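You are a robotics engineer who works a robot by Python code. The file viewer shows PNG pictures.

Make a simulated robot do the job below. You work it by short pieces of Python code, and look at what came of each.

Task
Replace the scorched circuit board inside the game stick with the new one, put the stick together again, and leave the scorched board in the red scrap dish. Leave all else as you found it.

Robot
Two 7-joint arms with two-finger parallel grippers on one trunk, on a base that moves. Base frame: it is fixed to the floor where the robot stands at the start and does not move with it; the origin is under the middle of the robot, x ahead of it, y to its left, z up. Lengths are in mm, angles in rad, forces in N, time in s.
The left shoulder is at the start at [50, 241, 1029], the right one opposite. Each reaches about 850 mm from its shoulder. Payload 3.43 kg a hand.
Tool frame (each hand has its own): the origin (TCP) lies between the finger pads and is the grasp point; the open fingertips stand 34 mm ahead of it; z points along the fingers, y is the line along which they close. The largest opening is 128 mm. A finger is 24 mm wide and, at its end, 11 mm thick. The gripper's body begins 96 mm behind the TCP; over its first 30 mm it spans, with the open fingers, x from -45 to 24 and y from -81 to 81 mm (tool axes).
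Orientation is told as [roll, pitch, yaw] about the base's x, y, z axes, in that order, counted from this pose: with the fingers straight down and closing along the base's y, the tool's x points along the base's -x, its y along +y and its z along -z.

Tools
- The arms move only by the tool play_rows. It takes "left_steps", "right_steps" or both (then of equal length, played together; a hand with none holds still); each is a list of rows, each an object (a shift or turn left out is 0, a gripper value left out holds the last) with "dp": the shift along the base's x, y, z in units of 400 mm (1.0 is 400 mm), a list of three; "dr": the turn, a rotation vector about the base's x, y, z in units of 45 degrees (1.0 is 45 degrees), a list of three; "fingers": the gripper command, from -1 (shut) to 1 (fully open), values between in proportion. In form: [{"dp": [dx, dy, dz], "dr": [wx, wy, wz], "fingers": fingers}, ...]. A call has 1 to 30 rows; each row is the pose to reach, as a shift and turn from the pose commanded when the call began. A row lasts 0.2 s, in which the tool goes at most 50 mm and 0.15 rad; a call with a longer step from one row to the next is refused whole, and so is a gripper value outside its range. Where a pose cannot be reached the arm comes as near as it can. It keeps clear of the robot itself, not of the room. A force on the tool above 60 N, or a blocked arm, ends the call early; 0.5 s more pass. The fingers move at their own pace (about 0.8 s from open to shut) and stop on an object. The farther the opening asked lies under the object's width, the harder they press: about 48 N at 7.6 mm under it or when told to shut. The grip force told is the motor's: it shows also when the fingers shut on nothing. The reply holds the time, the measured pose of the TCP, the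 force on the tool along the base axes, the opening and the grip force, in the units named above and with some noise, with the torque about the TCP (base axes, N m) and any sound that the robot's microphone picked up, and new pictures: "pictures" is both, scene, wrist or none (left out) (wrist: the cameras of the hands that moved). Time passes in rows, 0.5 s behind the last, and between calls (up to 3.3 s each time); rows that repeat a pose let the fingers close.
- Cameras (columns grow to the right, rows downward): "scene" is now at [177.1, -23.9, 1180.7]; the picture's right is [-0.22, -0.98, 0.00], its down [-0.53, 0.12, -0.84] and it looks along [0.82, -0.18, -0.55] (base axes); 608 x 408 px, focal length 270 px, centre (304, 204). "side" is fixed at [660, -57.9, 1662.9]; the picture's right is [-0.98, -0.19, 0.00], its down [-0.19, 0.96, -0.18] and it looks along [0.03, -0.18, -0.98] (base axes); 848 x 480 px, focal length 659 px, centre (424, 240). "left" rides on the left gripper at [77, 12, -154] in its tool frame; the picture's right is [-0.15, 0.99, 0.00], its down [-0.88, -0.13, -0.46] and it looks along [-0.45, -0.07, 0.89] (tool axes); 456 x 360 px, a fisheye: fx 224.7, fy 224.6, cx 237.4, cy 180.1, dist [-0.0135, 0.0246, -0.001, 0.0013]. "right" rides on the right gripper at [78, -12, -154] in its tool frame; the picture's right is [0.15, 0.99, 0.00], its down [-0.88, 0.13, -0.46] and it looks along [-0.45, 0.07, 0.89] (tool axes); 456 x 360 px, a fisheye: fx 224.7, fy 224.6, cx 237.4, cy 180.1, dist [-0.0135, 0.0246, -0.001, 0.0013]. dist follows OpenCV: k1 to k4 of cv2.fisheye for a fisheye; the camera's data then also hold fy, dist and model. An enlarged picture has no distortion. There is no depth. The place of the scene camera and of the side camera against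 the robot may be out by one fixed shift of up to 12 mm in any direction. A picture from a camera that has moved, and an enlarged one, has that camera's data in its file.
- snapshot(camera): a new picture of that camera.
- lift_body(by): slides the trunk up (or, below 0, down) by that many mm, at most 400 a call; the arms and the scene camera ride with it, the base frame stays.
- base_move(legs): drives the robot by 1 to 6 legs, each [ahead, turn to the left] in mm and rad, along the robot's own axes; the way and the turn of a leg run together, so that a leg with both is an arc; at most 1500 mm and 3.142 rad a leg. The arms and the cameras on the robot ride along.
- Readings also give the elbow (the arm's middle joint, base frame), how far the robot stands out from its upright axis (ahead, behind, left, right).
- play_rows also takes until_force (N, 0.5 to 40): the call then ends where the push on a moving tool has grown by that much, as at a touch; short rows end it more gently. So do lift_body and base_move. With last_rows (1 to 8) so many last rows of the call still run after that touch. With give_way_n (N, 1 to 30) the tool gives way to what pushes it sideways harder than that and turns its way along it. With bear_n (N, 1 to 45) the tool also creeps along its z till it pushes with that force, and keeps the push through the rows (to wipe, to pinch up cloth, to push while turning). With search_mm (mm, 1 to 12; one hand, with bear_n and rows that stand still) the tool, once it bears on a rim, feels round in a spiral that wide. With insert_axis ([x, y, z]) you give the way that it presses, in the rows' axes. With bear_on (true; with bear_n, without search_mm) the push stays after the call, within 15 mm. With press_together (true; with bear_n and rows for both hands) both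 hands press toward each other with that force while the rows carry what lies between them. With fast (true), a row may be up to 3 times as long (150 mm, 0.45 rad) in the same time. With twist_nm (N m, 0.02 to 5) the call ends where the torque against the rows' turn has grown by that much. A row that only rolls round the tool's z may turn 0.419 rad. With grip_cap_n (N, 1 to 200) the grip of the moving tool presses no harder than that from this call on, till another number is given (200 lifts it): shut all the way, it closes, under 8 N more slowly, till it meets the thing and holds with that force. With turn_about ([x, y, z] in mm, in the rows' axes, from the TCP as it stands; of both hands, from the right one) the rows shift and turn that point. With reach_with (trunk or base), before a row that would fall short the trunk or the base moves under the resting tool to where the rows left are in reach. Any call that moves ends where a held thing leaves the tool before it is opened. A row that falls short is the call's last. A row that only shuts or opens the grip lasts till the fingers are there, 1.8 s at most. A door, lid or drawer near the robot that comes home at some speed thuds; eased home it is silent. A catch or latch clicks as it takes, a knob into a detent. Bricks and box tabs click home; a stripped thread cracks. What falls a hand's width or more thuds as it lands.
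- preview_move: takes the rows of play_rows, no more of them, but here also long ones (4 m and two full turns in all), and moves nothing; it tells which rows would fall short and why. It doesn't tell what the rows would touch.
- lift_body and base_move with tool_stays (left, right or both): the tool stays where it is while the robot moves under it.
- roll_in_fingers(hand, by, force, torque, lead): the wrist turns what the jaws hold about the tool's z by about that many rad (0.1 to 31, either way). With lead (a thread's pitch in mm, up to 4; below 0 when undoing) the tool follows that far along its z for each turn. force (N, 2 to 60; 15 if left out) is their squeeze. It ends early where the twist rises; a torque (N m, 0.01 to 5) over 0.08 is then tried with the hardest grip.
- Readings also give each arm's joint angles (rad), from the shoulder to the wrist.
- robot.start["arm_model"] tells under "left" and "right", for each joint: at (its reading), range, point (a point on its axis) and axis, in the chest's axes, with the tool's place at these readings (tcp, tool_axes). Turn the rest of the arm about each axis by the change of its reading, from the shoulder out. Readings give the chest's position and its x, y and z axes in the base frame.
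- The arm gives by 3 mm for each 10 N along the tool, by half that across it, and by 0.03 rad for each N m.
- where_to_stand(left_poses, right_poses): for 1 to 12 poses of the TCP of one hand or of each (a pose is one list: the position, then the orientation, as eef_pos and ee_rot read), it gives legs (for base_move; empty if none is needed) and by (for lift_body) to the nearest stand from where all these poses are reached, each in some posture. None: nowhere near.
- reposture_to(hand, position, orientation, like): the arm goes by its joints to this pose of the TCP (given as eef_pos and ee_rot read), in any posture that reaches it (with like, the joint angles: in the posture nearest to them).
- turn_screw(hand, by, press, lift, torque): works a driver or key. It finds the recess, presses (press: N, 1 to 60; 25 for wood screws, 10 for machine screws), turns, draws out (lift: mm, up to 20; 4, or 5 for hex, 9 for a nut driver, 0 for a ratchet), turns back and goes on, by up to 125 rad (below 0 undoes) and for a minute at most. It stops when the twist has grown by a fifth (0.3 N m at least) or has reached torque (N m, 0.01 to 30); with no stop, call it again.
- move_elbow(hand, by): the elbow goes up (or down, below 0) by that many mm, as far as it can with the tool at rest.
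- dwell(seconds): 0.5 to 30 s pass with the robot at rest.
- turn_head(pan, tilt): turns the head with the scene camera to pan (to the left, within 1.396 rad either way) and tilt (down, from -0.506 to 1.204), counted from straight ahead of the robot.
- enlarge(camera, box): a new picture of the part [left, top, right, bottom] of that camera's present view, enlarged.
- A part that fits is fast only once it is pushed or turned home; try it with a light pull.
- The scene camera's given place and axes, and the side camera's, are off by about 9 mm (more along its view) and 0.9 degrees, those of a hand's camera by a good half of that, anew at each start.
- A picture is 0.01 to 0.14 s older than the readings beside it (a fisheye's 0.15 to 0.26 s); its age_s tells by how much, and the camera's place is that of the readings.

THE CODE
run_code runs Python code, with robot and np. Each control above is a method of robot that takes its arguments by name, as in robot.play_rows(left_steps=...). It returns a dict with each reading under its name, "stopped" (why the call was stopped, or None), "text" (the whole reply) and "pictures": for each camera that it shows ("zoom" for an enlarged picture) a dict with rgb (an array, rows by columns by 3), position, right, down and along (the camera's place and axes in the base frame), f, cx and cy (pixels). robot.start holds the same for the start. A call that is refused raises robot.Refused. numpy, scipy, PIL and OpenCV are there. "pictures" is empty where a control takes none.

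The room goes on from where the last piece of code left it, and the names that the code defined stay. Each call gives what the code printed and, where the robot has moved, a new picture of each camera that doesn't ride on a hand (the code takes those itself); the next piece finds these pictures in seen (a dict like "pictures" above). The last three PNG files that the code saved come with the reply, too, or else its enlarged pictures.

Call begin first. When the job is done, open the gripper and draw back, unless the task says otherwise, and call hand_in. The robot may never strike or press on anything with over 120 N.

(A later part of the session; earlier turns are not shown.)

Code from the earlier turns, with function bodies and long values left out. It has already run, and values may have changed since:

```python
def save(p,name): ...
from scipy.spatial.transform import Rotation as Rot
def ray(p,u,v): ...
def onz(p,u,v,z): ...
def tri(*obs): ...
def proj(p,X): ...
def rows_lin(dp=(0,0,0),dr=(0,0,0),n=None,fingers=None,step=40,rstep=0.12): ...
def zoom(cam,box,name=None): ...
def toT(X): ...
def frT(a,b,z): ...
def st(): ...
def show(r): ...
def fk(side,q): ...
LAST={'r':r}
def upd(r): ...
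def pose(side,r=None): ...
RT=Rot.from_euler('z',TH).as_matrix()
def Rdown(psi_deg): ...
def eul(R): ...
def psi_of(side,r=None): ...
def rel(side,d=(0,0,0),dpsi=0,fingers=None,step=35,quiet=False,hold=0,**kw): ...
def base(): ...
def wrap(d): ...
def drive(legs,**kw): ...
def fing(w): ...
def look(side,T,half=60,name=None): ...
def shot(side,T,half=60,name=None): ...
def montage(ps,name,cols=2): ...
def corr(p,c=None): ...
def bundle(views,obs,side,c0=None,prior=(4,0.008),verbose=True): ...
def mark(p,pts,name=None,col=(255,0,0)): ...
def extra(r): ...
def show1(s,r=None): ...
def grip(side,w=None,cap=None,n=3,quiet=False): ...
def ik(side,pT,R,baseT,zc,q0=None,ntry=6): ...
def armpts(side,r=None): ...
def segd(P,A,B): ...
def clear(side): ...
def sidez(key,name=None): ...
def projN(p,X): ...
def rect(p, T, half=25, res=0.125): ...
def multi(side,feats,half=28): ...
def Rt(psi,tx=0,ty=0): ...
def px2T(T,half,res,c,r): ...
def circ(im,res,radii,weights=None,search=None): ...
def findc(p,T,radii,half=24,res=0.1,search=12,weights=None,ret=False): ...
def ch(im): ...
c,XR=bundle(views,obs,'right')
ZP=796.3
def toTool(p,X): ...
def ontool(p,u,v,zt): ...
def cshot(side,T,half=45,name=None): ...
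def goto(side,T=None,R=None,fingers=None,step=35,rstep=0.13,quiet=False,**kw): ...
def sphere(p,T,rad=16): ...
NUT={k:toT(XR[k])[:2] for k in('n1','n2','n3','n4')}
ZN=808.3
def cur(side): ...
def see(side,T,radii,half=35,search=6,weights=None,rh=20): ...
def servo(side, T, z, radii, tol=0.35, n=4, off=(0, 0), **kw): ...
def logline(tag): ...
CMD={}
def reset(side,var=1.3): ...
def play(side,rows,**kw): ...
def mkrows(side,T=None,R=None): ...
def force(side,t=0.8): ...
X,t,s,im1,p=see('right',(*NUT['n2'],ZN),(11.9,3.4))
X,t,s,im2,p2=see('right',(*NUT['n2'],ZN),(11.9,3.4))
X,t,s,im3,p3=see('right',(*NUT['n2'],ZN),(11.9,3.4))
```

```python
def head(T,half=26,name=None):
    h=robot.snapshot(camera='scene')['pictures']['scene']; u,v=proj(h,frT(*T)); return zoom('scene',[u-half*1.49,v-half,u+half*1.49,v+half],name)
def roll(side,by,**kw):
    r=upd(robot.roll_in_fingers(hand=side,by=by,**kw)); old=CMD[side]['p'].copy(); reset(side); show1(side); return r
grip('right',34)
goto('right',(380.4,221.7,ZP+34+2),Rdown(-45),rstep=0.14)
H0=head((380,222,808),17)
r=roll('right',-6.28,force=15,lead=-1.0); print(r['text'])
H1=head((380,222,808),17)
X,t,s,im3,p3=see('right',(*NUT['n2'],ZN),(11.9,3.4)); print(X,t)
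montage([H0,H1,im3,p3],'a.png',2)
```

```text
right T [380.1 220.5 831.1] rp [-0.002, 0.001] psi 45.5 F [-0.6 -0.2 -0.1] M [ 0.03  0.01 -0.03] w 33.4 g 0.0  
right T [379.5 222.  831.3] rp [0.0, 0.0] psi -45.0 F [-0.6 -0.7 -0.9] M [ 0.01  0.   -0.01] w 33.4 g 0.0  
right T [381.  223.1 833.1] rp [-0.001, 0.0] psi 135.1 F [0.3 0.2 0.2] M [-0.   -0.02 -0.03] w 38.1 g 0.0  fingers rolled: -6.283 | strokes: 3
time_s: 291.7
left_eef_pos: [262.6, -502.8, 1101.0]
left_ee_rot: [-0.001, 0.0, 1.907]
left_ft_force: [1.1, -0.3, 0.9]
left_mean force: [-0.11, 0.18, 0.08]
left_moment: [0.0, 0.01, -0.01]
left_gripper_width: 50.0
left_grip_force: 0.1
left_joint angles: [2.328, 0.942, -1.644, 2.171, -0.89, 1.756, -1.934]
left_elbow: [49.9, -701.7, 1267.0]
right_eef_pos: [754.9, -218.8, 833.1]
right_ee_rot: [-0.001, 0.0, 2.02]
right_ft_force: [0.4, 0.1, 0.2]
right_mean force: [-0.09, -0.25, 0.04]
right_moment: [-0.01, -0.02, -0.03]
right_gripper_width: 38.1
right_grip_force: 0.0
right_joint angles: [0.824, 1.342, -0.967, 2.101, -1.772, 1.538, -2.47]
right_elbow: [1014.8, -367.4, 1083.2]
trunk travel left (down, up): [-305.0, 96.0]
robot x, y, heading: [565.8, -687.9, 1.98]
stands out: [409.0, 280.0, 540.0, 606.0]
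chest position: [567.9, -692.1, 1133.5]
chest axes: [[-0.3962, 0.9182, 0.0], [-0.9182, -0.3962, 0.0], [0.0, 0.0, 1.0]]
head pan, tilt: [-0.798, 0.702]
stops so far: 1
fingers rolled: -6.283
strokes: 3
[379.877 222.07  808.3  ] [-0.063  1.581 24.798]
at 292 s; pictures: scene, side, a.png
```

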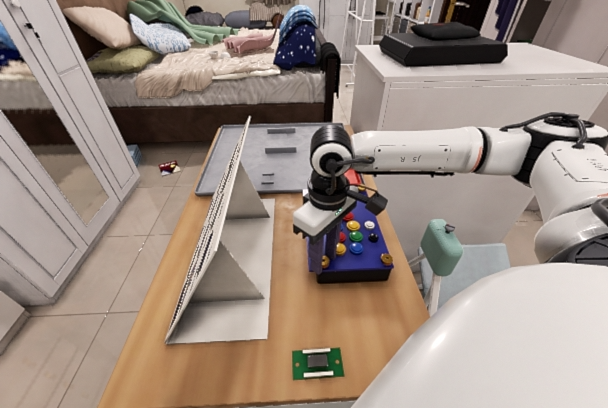

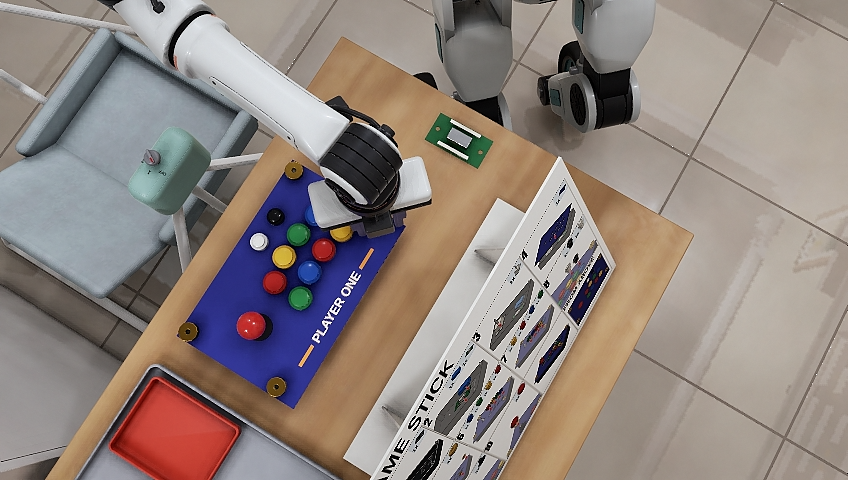

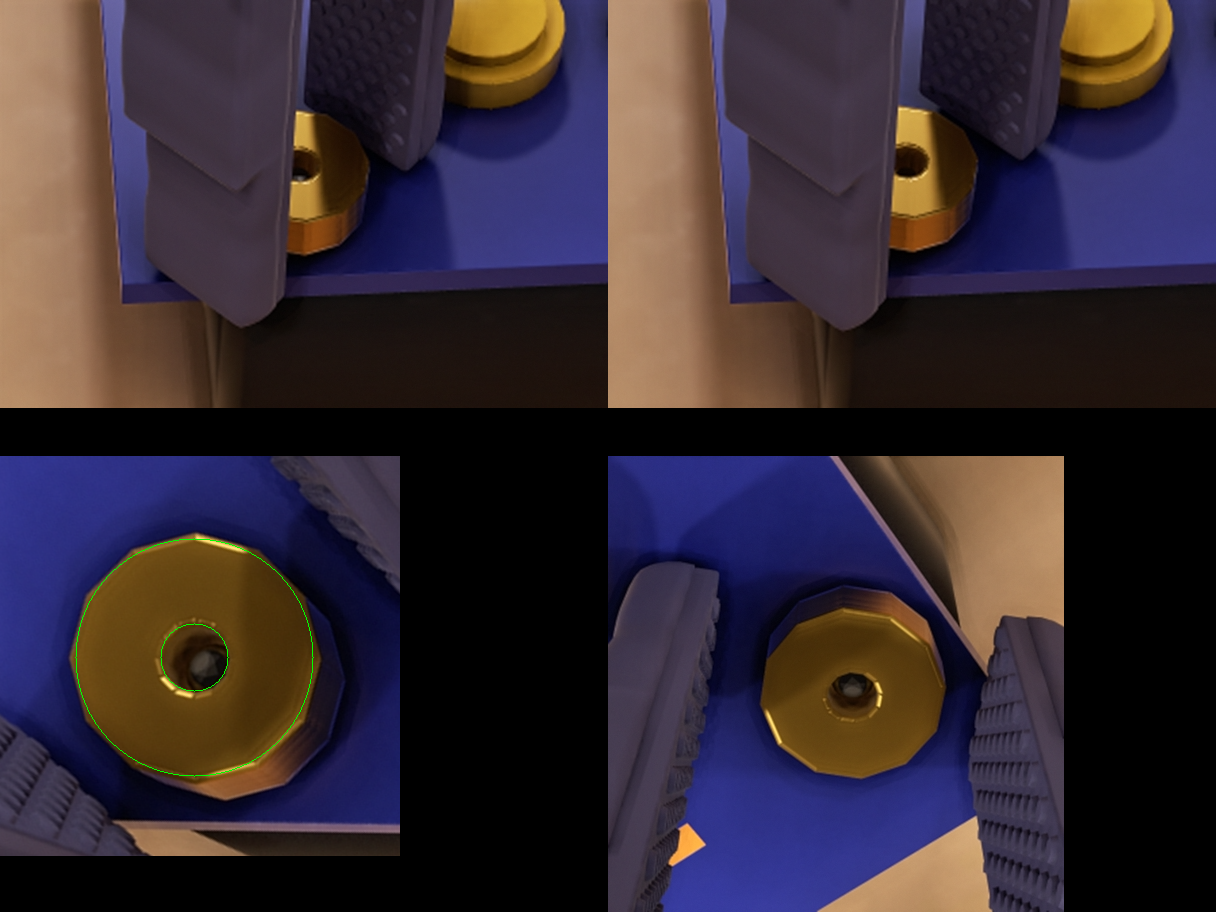

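```python
goto('right',(380.3,221.8,ZP+34+3),Rdown(-45),rstep=0.14)
r=roll('right',-25,force=15,lead=-1.0)
H1=head((380,222,808),17)
X,t,s,im3,p3=see('right',(*NUT['n2'],ZN+5),(11.9,3.4)); print(X,t)
montage([H0,H1,im3,p3],'a.png',2)
```

```text
right T [379.8 221.5 833. ] rp [0.0, -0.003] psi -45.2 F [-0.1  0.2 -0.2] M [-0.    0.04  0.01] w 38.1 g 0.0  
right T [380.7 220.6 836.8] rp [-0.002, 0.005] psi 145.6 F [ 0.1 -0.2 -0.1] M [-0.04  0.01 -0.01] w 38.1 g 0.1  fingers rolled: -15.882 | strokes: 6
[380.777 221.27  813.3  ] [-0.415 -0.609 23.499]
at 360 s; pictures: scene, side, a.png
```

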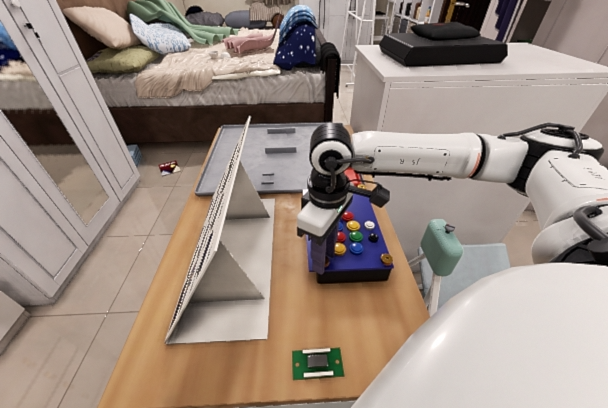

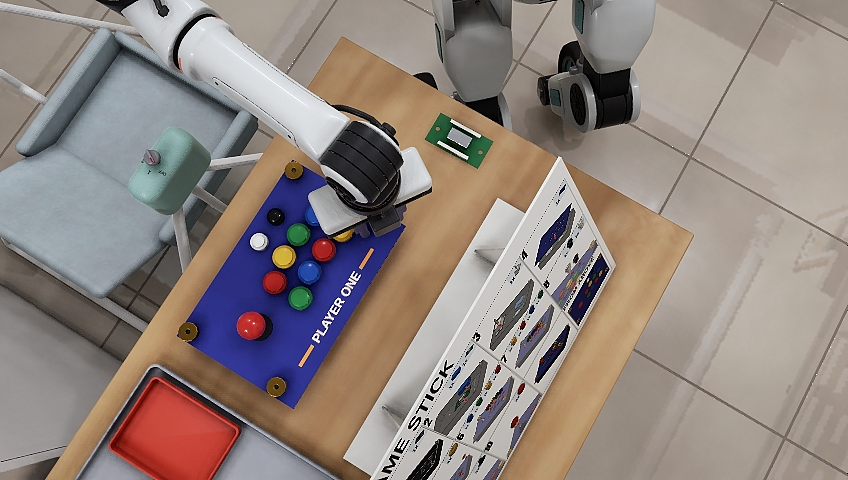

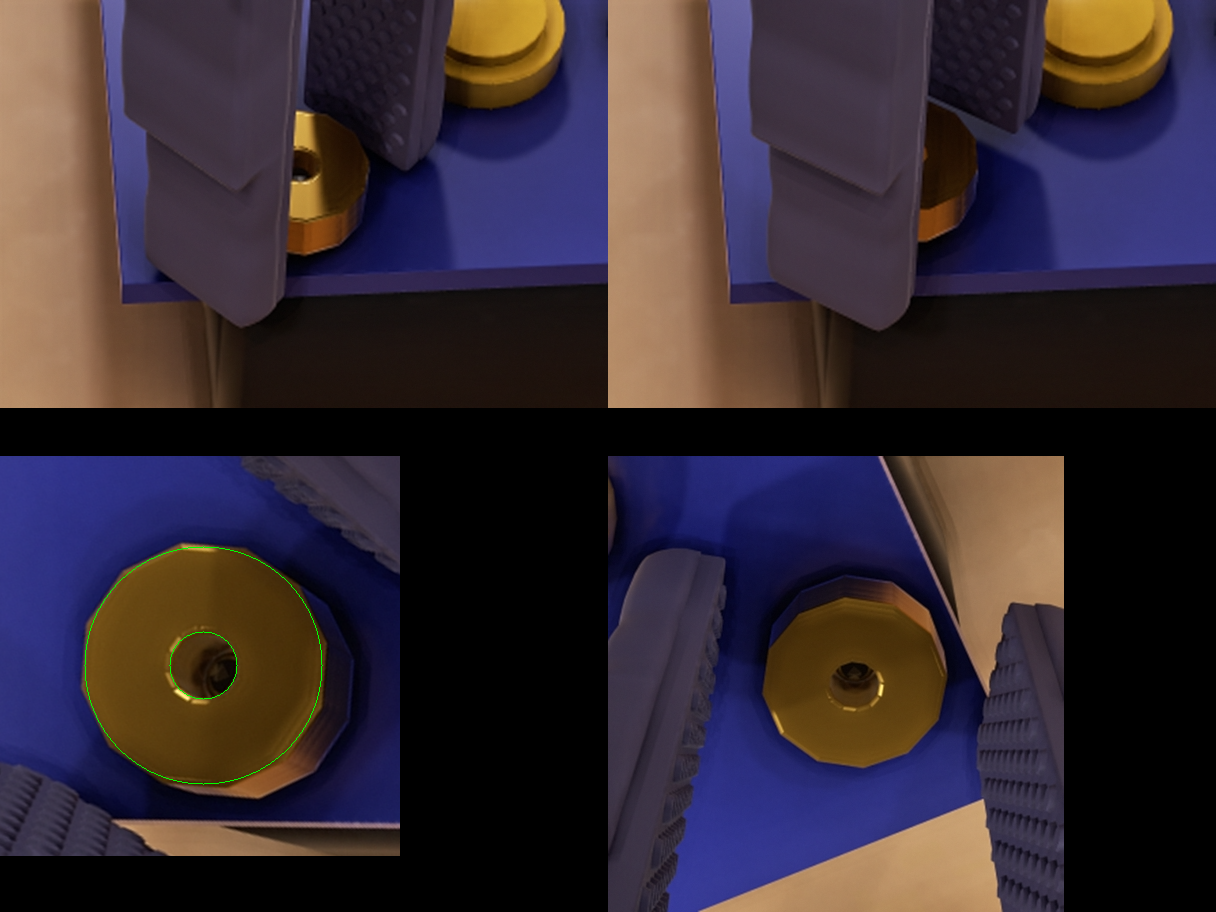

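```python
print([k for k in r.keys() if not k.startswith(('left','right'))], r['stopped'])
goto('right',(380.3,221.8,ZP+34+5.8),Rdown(-45),rstep=0.14)
r=roll('right',-25,force=15,lead=-1.0); print(r['text'][-400:])
H1=head((380,222,808),17)
X,t,s,im3,p3=see('right',(*NUT['n2'],ZN+6),(11.9,3.4)); print(X,t)
montage([H0,H1,im3,p3],'a.png',2)
```

```text
['stopped', 'text', 'time_s', 'trunk travel left (down, up)', 'robot x, y, heading', 'stands out', 'chest position', 'chest axes', 'head pan, tilt', 'stops so far', 'fingers rolled', 'strokes', 'pictures'] None
right T [379.  221.1 838.3] rp [0.0, 0.004] psi -44.8 F [-0.2  0.2  0. ] M [-0.02  0.03  0.03] w 38.1 g 0.0  
right T [381.4 221.1 842.9] rp [0.001, -0.007] psi 145.1 F [-0.7  0.4 -0.1] M [-0.01 -0.    0.03] w 24.2 g 12.8 STOP:it has come off its thread and is still held fingers rolled: -3.316 | strokes: 2 | stopped: it has come off its thread and is still held
 -371.7, 1072.4]
trunk travel left (down, up): [-305.0, 96.0]
robot x, y, heading: [565.8, -687.9, 1.98]
stands out: [407.0, 280.0, 540.0, 607.0]
chest position: [567.9, -692.1, 1133.5]
chest axes: [[-0.3962, 0.9182, 0.0], [-0.9182, -0.3962, 0.0], [0.0, 0.0, 1.0]]
head pan, tilt: [-0.798, 0.702]
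stops so far: 1
fingers rolled: -3.316
strokes: 2
stopped: it has come off its thread and is still held
[378.277 223.17  814.3  ] [-3.522  0.095 28.525]
at 375 s; pictures: scene, side, a.png
```

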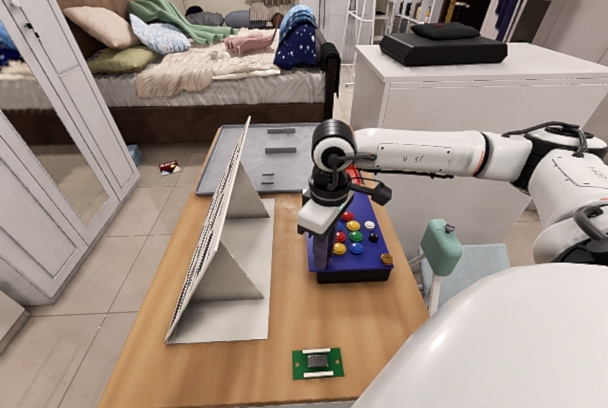

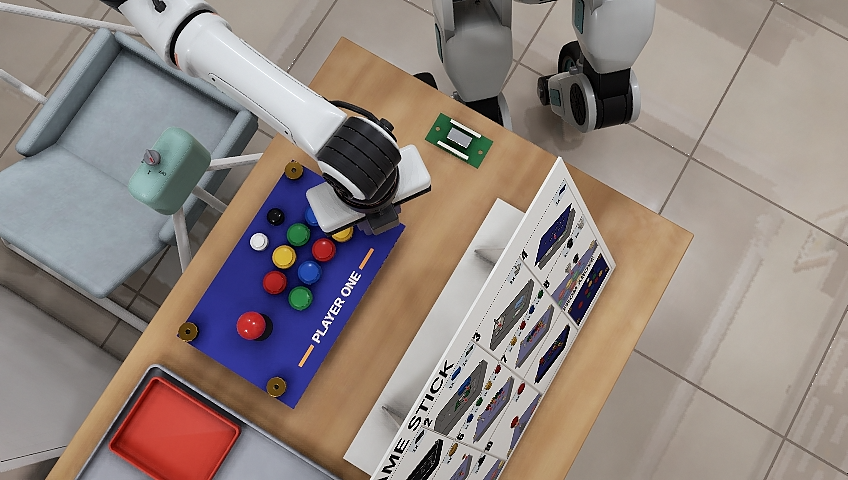

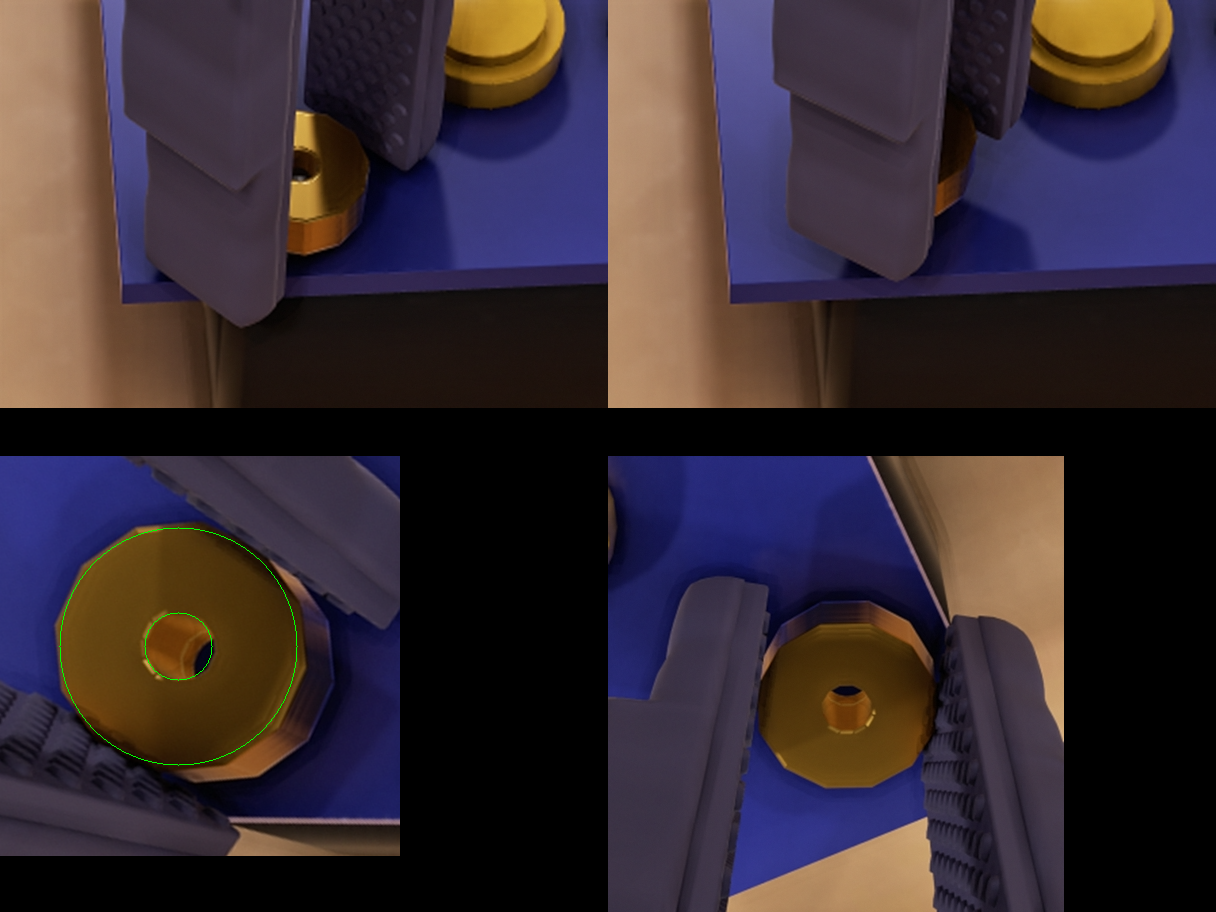

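```python
ZT=740.0
def setdown(side,ab,ztouch,psi,open_w,above=8,thr=2.5):
    goto(side,(*ab,ztouch+above+12),Rdown(psi),step=20,quiet=True)
    goto(side,(*ab,ztouch+above),Rdown(psi),step=6,quiet=True)
    r=rel(side,(0,0,-above-6),step=1.0,until_force=thr)
    if not r['stopped']: print('NO TOUCH'); return False
    at=cur(side); grip(side,open_w,quiet=True); rel(side,(0,0,22),step=4,quiet=True); return at
PARK={}
rel('right',(0,0,30),step=5)
goto('right',(355,145,875),Rdown(90),step=20); clear('right')
at=setdown('right',(355,145),ZT+34+2,90,38)
X,t,s,im,p3=see('right',(355,145,ZT+12),(11.9,3.4)); print(X,t); PARK['n2']=X
goto('right',(380,222,880),Rdown(90),step=20)
pS=cshot('right',(380,222,800),25); H1=head((380,222,803),17)
montage([im,p3,pS,H1],'a.png',2)
```

```text
right T [380.5 222.3 873. ] rp [0.001, -0.007] psi 145.1 F [-0.5  0.3 -0.4] M [-0.02 -0.02 -0.01] w 23.8 g 18.4  
right T [355. 145. 876.] rp [0.003, 0.003] psi 89.9 F [-0.1  0.6  0.3] M [0.02 0.01 0.02] w 23.8 g 19.2  
right axis distance to sheet: upper 353.0 fore 167.0 hand 133.0 elbow [ 648.  177. 1048.] q [0.724, 1.19, -0.717, 2.335, -1.745, 1.791, -1.398]
right T [355.8 145.  778.9] rp [0.003, 0.001] psi 90.0 F [ 0.  -0.3  1.4] M [ 0.02 -0.02  0.04] w 23.8 g 18.0 STOP:stopped in row 9 (right hand): the force on the tool changed by as much as was asked; the commanded pose now l 
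[355.45 144.65 752.  ] [ 1.018 -0.216 47.401]
right T [381.7 219.8 881.4] rp [0.003, 0.003] psi 90.0 F [-0.2 -0.3  1.3] M [-0.02 -0.02  0.  ] w 37.9 g 0.0
at 389 s; pictures: scene, side, a.png
```

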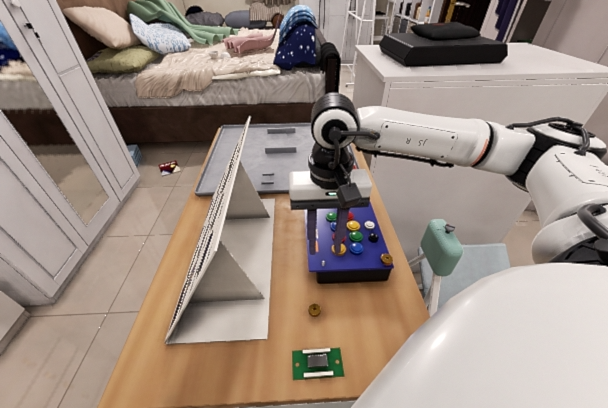

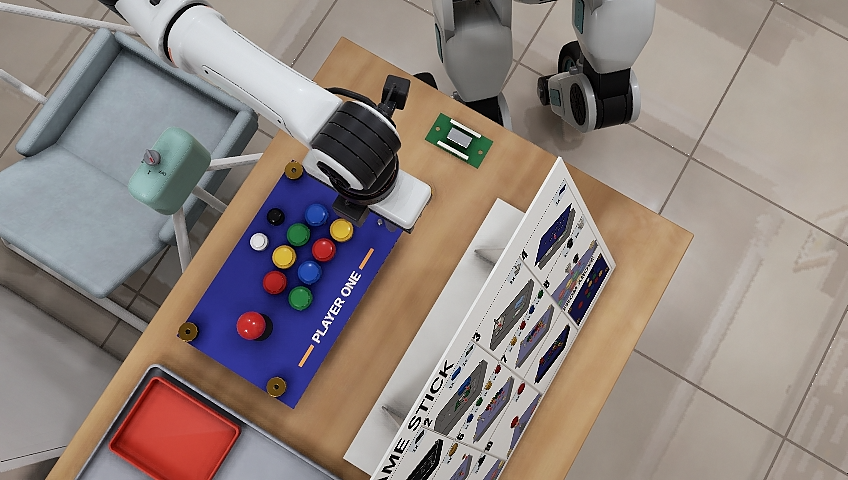

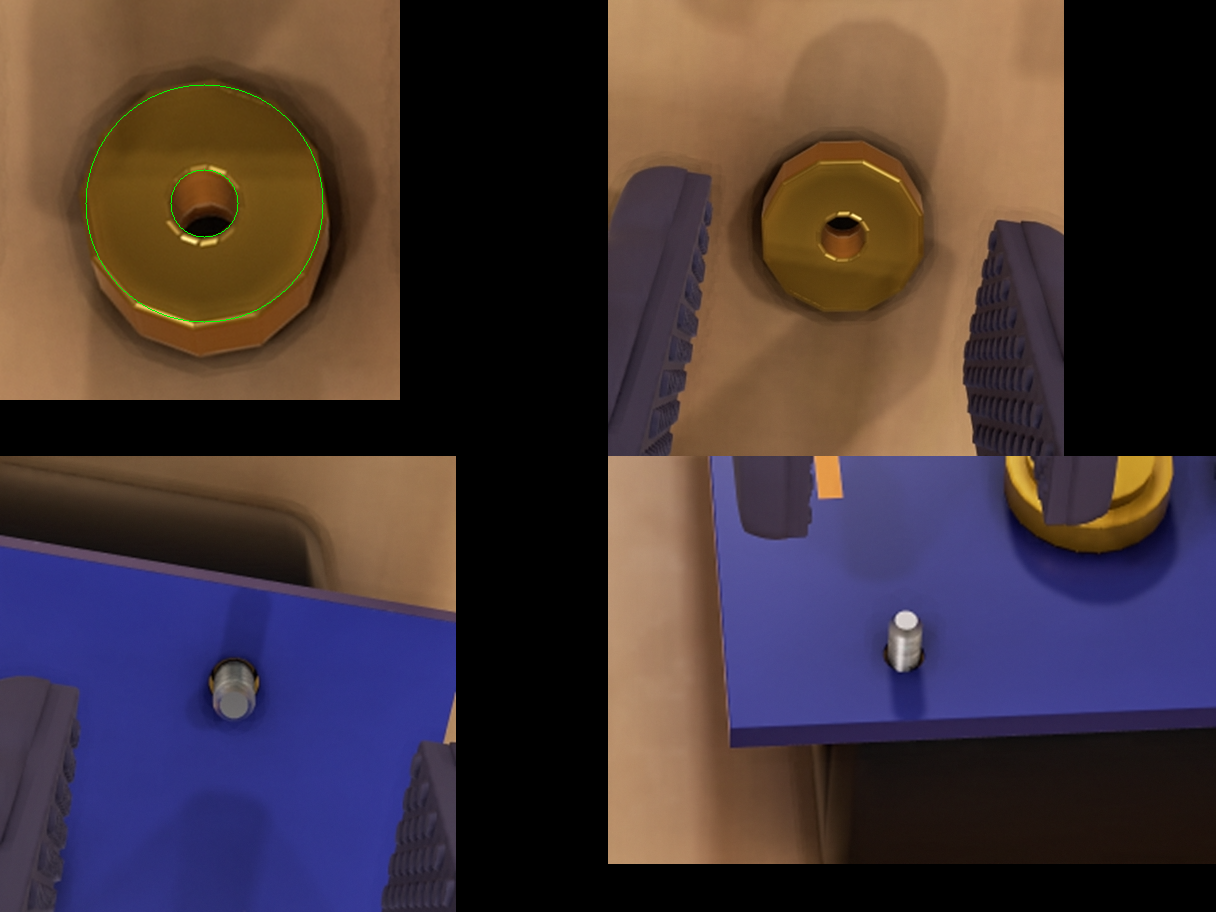

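```python
def atnut(k,psi=-45,zg=ZP+34+2.5):
    z0=max(CMD['right']['p'][2],880)
    goto('right',(*NUT[k],z0),Rdown(psi),fingers=fing(37),quiet=True)
    goto('right',(*NUT[k],ZN+34+8),Rdown(psi),step=15,quiet=True)
    X,t,s,im,p=see('right',(*NUT[k],ZN),(11.9,3.4)); print(k,'seen',X,t,round(s,2))
    if np.linalg.norm(X[:2]-NUT[k])>2.5: print('moved!'); NUT[k]=X[:2]
    goto('right',(*NUT[k],zg),Rdown(psi),step=4)
    X,t,s,im,p=see('right',(*NUT[k],ZN),(11.9,3.4)); print(k,'seen',X,t,round(s,2)); return p
p=atnut('n1'); clear('right')
grip('right',None,30)
def mz(side,n=6):
    return np.mean([upd(robot.dwell(seconds=0.5))[side+'_moment'][2] for i in range(n)]).round(3)
print(mz('right'))
for i in range(12):
    rel('right',dpsi=1.2,quiet=True); print(round(psi_of('right'),1),mz('right',3),end='; ')
save(p,'a.png')
```

```text
n1 seen [515.63 220.6  808.3 ] [-0.005  0.284 41.199] 1.48
right T [515.5 220.2 831.5] rp [-0.003, 0.001] psi -44.7 F [0.5 0.4 0.3] M [ 0.02  0.01 -0.01] w 36.6 g 0.1  
n1 seen [515.83 220.2  808.3 ] [-0.228  0.397 23.099] 1.46
right axis distance to sheet: upper 359.0 fore 301.0 hand 296.0 elbow [ 748.   92. 1214.] q [0.539, 1.899, -0.991, 2.199, -1.583, 1.061, 0.351]
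right T [515.3 220.  831.4] rp [-0.001, -0.002] psi -45.1 F [-1.3  0.2  0.4] M [ 0.03 -0.01  0.02] w 23.6 g 27.5  
-0.013
-43.9 -0.037; -43.1 -0.05; -41.3 -0.037; -40.4 -0.02; -39.3 -0.033; -38.1 -0.05; -36.3 -0.04; -35.7 -0.01; -34.4 -0.043; -33.3 -0.027; -31.7 -0.023; -30.8 -0.037;
at 425 s; pictures: scene, side, a.png
```

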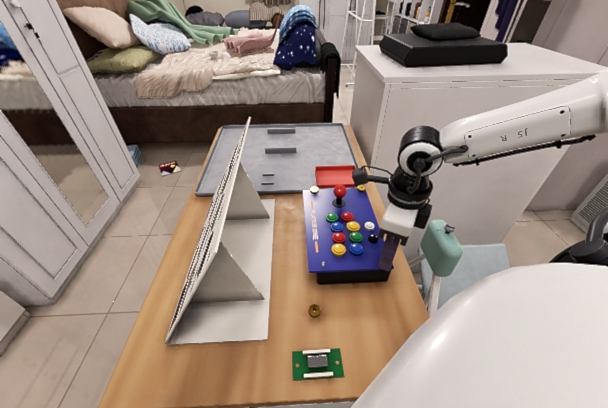

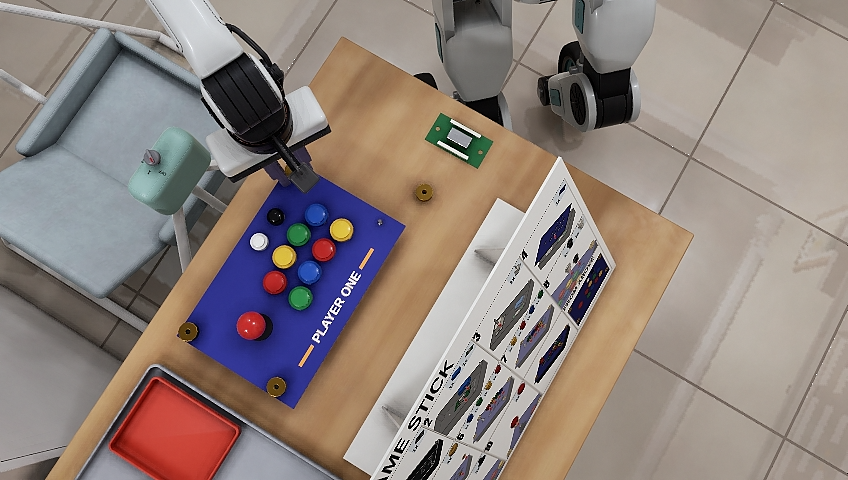

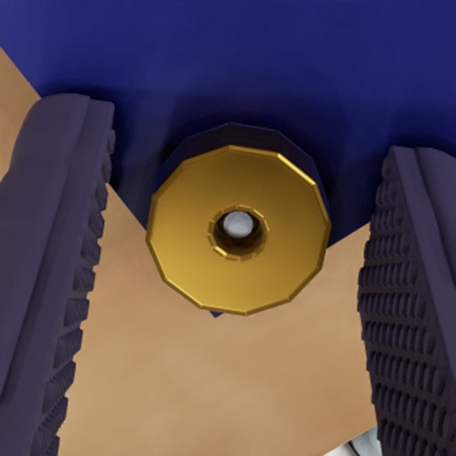

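```python
def unscrew(ab,z0,psi=-45,force=15,maxcalls=4,open_w=37):
    tot=0
    for i in range(maxcalls):
        r=roll('right',-15.0,force=force,lead=-1.0); tot+=r['fingers rolled']
        if r['stopped']: break
        goto('right',(*ab,z0-tot/6.283),Rdown(psi),rstep=0.14,quiet=True)
    print('total turns',tot/6.283); return r
def parknut(k,ab):
    rel('right',(0,0,30),step=5)
    goto('right',(*CMD['right']['p'][:2],900),Rdown(90),step=20,quiet=True)
    goto('right',(*ab,890),Rdown(90),step=25,quiet=True)
    at=setdown('right',ab,ZT+34+3,90,38)
    X,t,s,im,p3=see('right',(*ab,ZT+12),(11.9,3.4)); print(X,t); PARK[k]=X
    goto('right',(*ab,900),Rdown(90),step=25,quiet=True); return p3
grip('right',36)
goto('right',(*NUT['n1'],ZP+34+2.5),Rdown(-45))
r=unscrew(NUT['n1'],ZP+34+2.5)
if r['stopped'] and 'come off' in r['stopped']:
    save(parknut('n1',(515,150)),'a.png')
```

```text
right T [516.1 218.9 832.5] rp [0.0, 0.0] psi -30.7 F [ 0.1 -0.8  0.1] M [ 0.01  0.01 -0.02] w 36.4 g 0.1  
right T [516.4 219.5 834. ] rp [0.0, -0.001] psi -44.9 F [-0.1  0.2 -0.4] M [ 0.04 -0.02  0.02] w 36.4 g 0.0  
right T [516.3 219.6 836.3] rp [0.0, -0.01] psi 95.5 F [-0.4 -0.4 -0.5] M [-0.    0.03  0.03] w 38.2 g 0.0  fingers rolled: -14.992 | strokes: 6
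right T [516.  220.5 842.5] rp [0.012, 0.001] psi 125.8 F [-0.3  0.4 -0.5] M [-0.    0.01 -0.01] w 23.6 g 13.4 STOP:it has come off its thread and is still held fingers rolled: -12.392 | strokes: 5 | stopped: it has come off its thread and is still held
total turns -4.358427502785293
right T [515.5 219.2 871.2] rp [0.012, 0.001] psi 125.8 F [-0.1  0.6 -1. ] M [-0.01 -0.03 -0.01] w 23.4 g 27.4  
right T [514.5 150.3 777.5] rp [-0.002, 0.001] psi 90.1 F [ 0.3  0.9 -0.6] M [-0.03  0.02 -0.03] w 23.4 g 27.5 STOP:stopped in row 10 (right hand): the force on the tool changed by as much as was asked; the commanded pose now  
[514.45 150.05 752.  ] [-1.543  0.214 47.598]
at 555 s; pictures: scene, side, a.png
```

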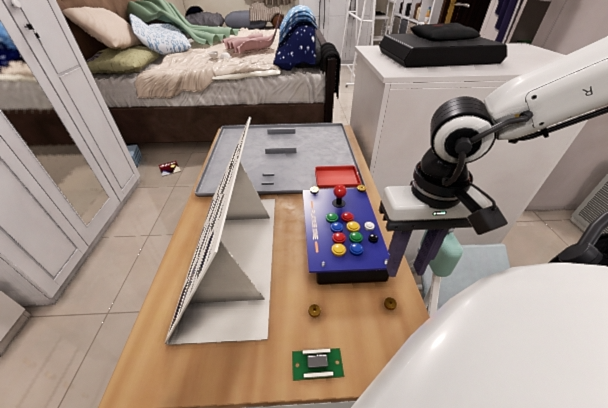

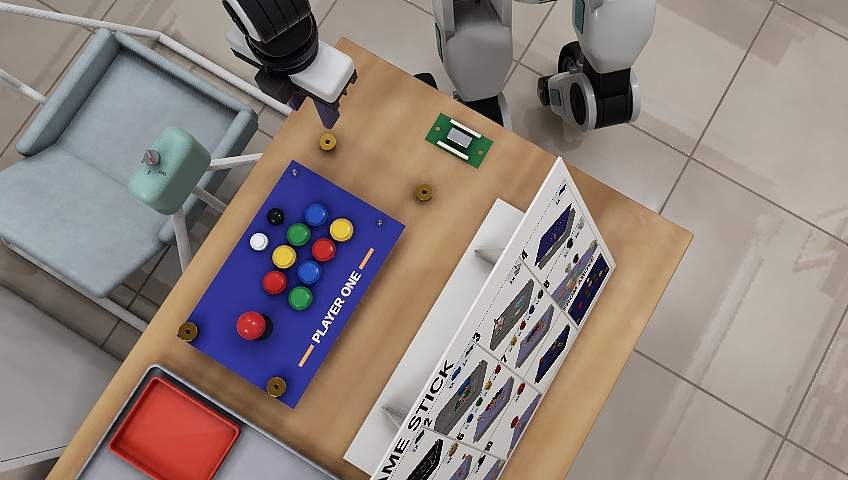

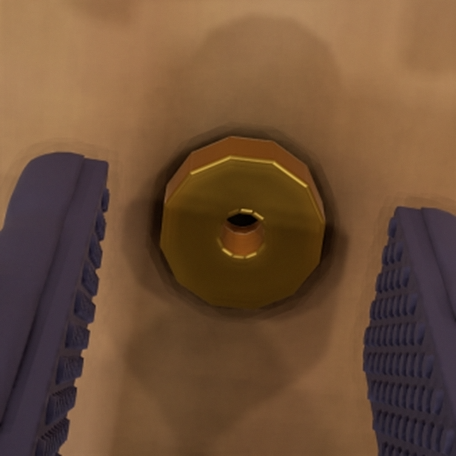

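```python
goto('right',(515,150,920),Rdown(90),fingers=fing(50),quiet=True)
goto('right',(446,422,915),Rdown(-45)); clear('right')
def seeball(T,name=None,rad=17.5):
    p=cshot('right',T,40,name); o,d,s=sphere(p,T); X=o+d*rad/s; Xz=o+d*(T[2]-o[2])/d[2]
    print('ball by size',toT(X).round(1),'by height',toT(Xz).round(1),'tool',toTool(p,Xz).round(1),'radius',round(np.linalg.norm(Xz-o)*s,2)); return p,(o,d,s)
pa,sa=seeball((446,422,838))
goto('right',(446,422,895),Rdown(45)); pb,sb=seeball((446,422,838))
goto('right',(446,422,895),Rdown(-135)); pc,sc=seeball((446,422,838))
SP=[sa,sb,sc];A=sum(np.eye(3)-np.outer(d,d) for o,d,s in SP); bb=sum((np.eye(3)-np.outer(d,d))@o for o,d,s in SP); Xb=np.linalg.solve(A,bb)
print(toT(Xb),[np.linalg.norm(Xb-o)*s for o,d,s in SP])
HB0=head((446,422,825),20)
montage([pa,pb,pc,HB0],'a.png',2)
```

```text
right T [447.4 420.3 914.1] rp [-0.001, -0.004] psi -45.0 F [-0.5 -0.5 -0.5] M [ 0.02 -0.03 -0.03] w 50.7 g 0.0  
right axis distance to sheet: upper 357.0 fore 264.0 hand 224.0 elbow [ 580.  182. 1275.] q [-0.712, 2.271, 0.072, 1.295, -0.778, 1.103, -0.223]
ball by size [445.7 421.6 834.3] by height [444.7 422.3 838. ] tool [ 3.7 -0.5 76.1] radius 17.22
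right T [443.9 421.4 894.7] rp [0.0, 0.0] psi 44.9 F [-0.1 -0.3 -0.5] M [ 0.02  0.01 -0.02] w 50.7 g 0.1  
ball by size [445.8 422.5 834.8] by height [445.1 421.6 838. ] tool [-1.  -0.6 56.8] radius 17.24
right T [445.2 422.8 894.7] rp [-0.002, 0.001] psi -135.1 F [-0.1  0.5  0.5] M [-0.01 -0.   -0.01] w 50.7 g 0.0  
ball by size [444.6 420.8 834.8] by height [445.3 421.8 838. ] tool [-0.8  1.  56.8] radius 17.24
[445.154 421.849 837.175] [np.float64(17.28706469600624), np.float64(17.301203164178116), np.float64(17.299944385208637)]
at 570 s; pictures: scene, side, a.png
```

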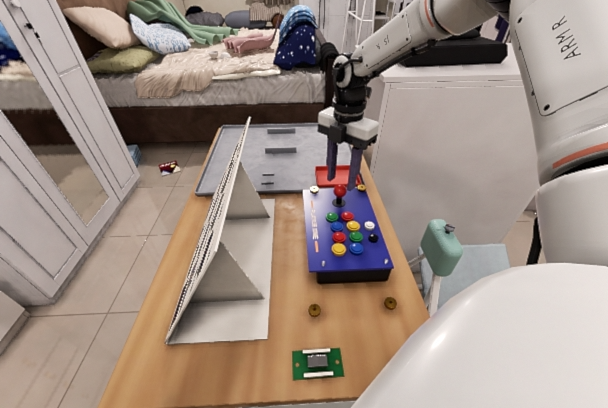

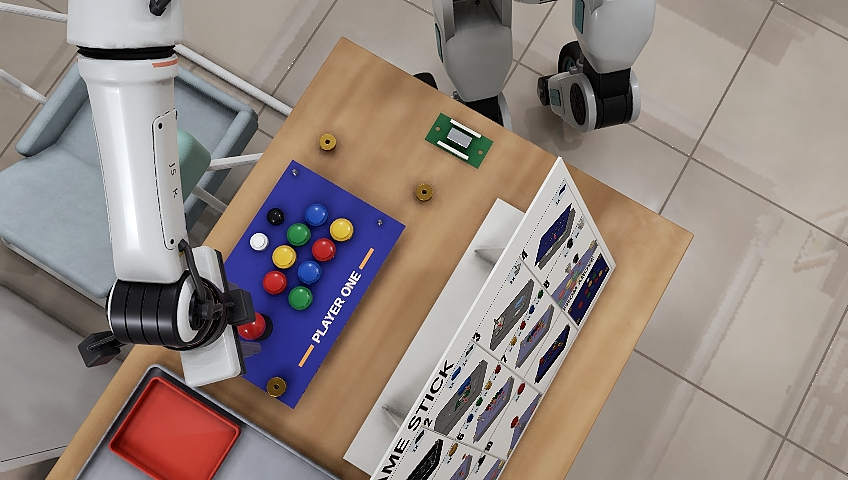

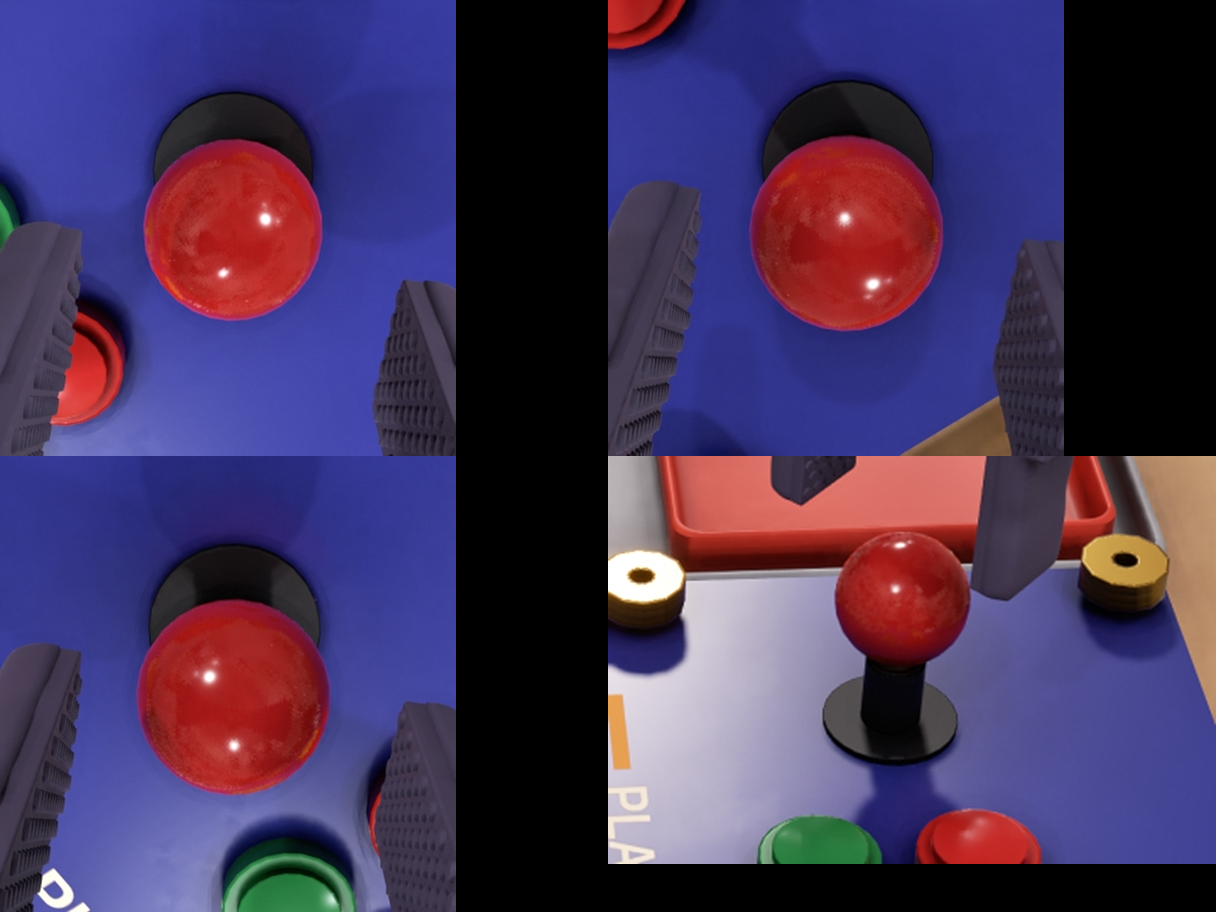

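```python
BALL=np.array([445.2,421.8,837.0])
goto('right',(*BALL[:2],915),Rdown(-45))
r=upd(robot.move_elbow(hand='right',by=-110)); reset('right'); show1('right'); clear('right')
goto('right',(*BALL[:2],897),Rdown(-45),step=6)
ZB=837+34-11
goto('right',(*BALL[:2],ZB),Rdown(-45),step=4); clear('right')
pa,sa=seeball(BALL)
r=roll('right',-6.28,force=15,lead=-1.0)
pb,sb=seeball(BALL); HB1=head((446,422,825),20)
montage([pa,pb,HB0,HB1],'a.png',2)
```

```text
right T [445.1 421.9 914.6] rp [0.001, 0.002] psi -44.8 F [ 0.4 -0.4  0. ] M [0.   0.02 0.02] w 50.7 g 0.1  
right T [445.6 421.8 914.5] rp [0.001, 0.0] psi -45.1 F [-1.6 -0.3  0. ] M [-0.    0.01  0.  ] w 50.7 g 0.1  right hand out of reach, approached as far as the arm can: row 1
right axis distance to sheet: upper 357.0 fore 263.0 hand 223.0 elbow [ 637.  193. 1182.] q [-1.07, 1.929, 0.925, 1.299, -1.361, 1.45, -0.021]
right T [444.6 420.4 897.4] rp [0.001, 0.0] psi -45.1 F [-0.1  0.2  0.1] M [ 0.03 -0.01 -0.03] w 50.7 g 0.0  
right T [445.3 421.3 859.3] rp [0.001, 0.002] psi -45.1 F [0.7 0.4 0. ] M [0.01 0.03 0.01] w 50.7 g 0.2  
right axis distance to sheet: upper 356.0 fore 240.0 hand 225.0 elbow [ 613.  196. 1207.] q [-0.955, 2.053, 0.476, 1.293, -1.129, 1.159, -0.08]
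ball by size [445.  420.3 835.2] by height [444.3 420.8 837. ] tool [ 0.4 -1.  22.4] radius 17.32
right T [445.9 422.7 862.7] rp [0.005, 0.003] psi -45.9 F [-0.1 -1.1  0.4] M [ 0.02 -0.02  0.  ] w 50.3 g 0.0  fingers rolled: -6.283 | strokes: 5
ball by size [446.1 420.5 835.3] by height [445.5 421.  837. ] tool [-1.  -1.6 25.6] radius 17.33
at 623 s; pictures: scene, side, a.png
```

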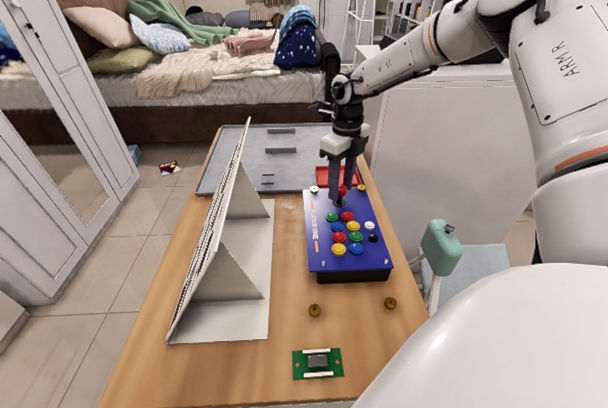

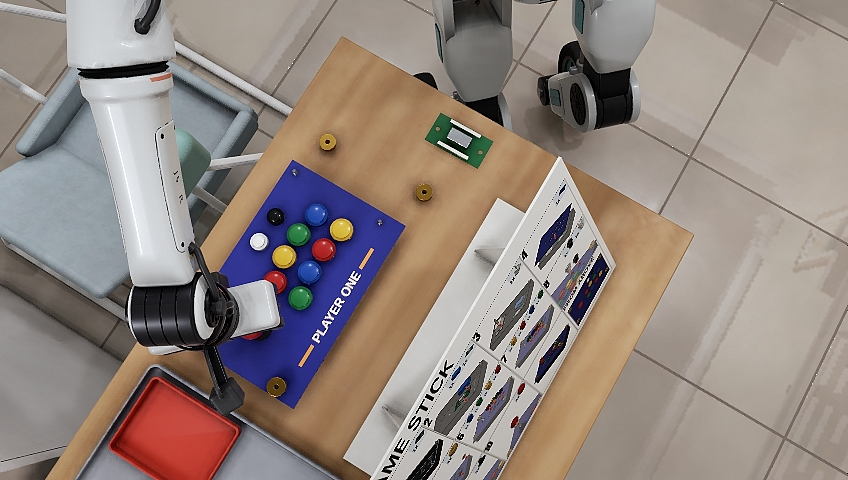

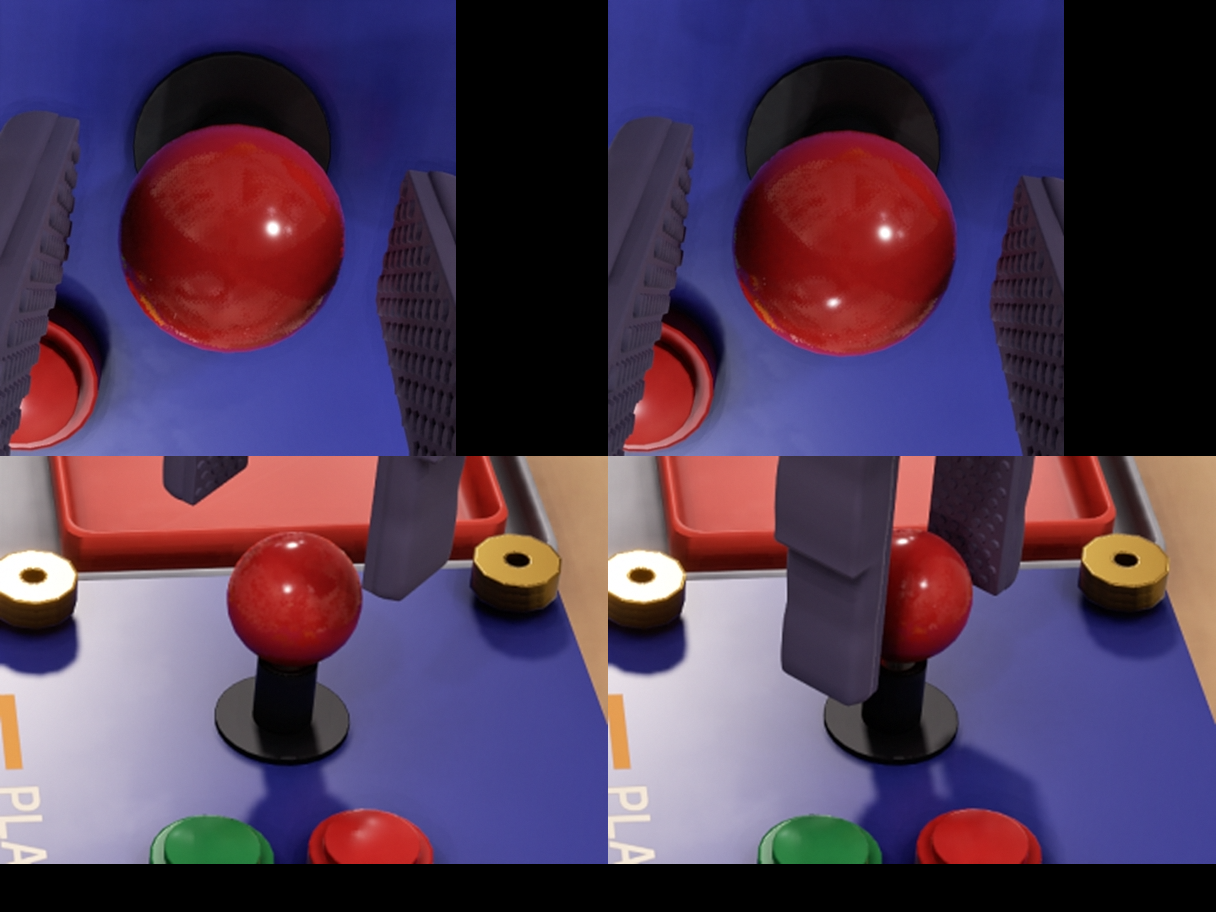

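```python
goto('right',(*BALL[:2],930),Rdown(-45),step=8)
goto('right',(540,270,1100),Rdown(-45)); clear('right')
e,q,el=ik('right',(540,270,1100),Rdown(-45),base(),LAST['r']['chest position'][2],q0=[2.0,1.5,-1.7,1.7,-1.3,1.9,0.2],ntry=1); print(e,q,el)
r=upd(robot.reposture_to(hand='right',position=list(frT(540,270,1100)),orientation=eul(Rdown(-45)),like=[float(x) for x in q])); reset('right'); show1('right'); clear('right')
goto('right',(*BALL[:2],920),Rdown(-45)); clear('right')
```

```text
right T [444.3 419.8 931. ] rp [0.005, 0.003] psi -44.9 F [-0.4  0.4  0.3] M [ 0.02 -0.02 -0.01] w 50.3 g 0.2  
right T [ 538.1  267.9 1097.4] rp [-0.001, 0.0] psi -44.8 F [ 0.1  0.  -0.5] M [-0.04 -0.01  0.04] w 50.3 g 0.0  
right axis distance to sheet: upper 357.0 fore 451.0 hand 327.0 elbow [ 715.   26. 1333.] q [0.387, 2.33, -0.363, 1.813, -0.867, 1.529, -0.106]
0.0 [ 0.6   2.02 -0.26  1.81 -1.11  1.82  0.07] [ 746.   68. 1252.]
right T [ 539.8  271.2 1101. ] rp [-0.002, 0.002] psi -44.8 F [ 0.1  0.4 -0.3] M [ 0.01 -0.02 -0.04] w 50.3 g 0.1  
right axis distance to sheet: upper 358.0 fore 456.0 hand 330.0 elbow [ 746.   63. 1264.] q [0.536, 2.051, -0.244, 1.799, -1.082, 1.782, 0.052]
right T [446.6 422.3 917. ] rp [-0.002, -0.006] psi -44.9 F [0.2 0.2 0.2] M [ 0.02 -0.02 -0.01] w 50.3 g 0.0  
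right axis distance to sheet: upper 357.0 fore 263.0 hand 222.0 elbow [ 606.  186. 1245.] q [-0.761, 2.131, 0.314, 1.283, -1.009, 1.23, -0.131]
at 631 s; pictures: scene, side
```

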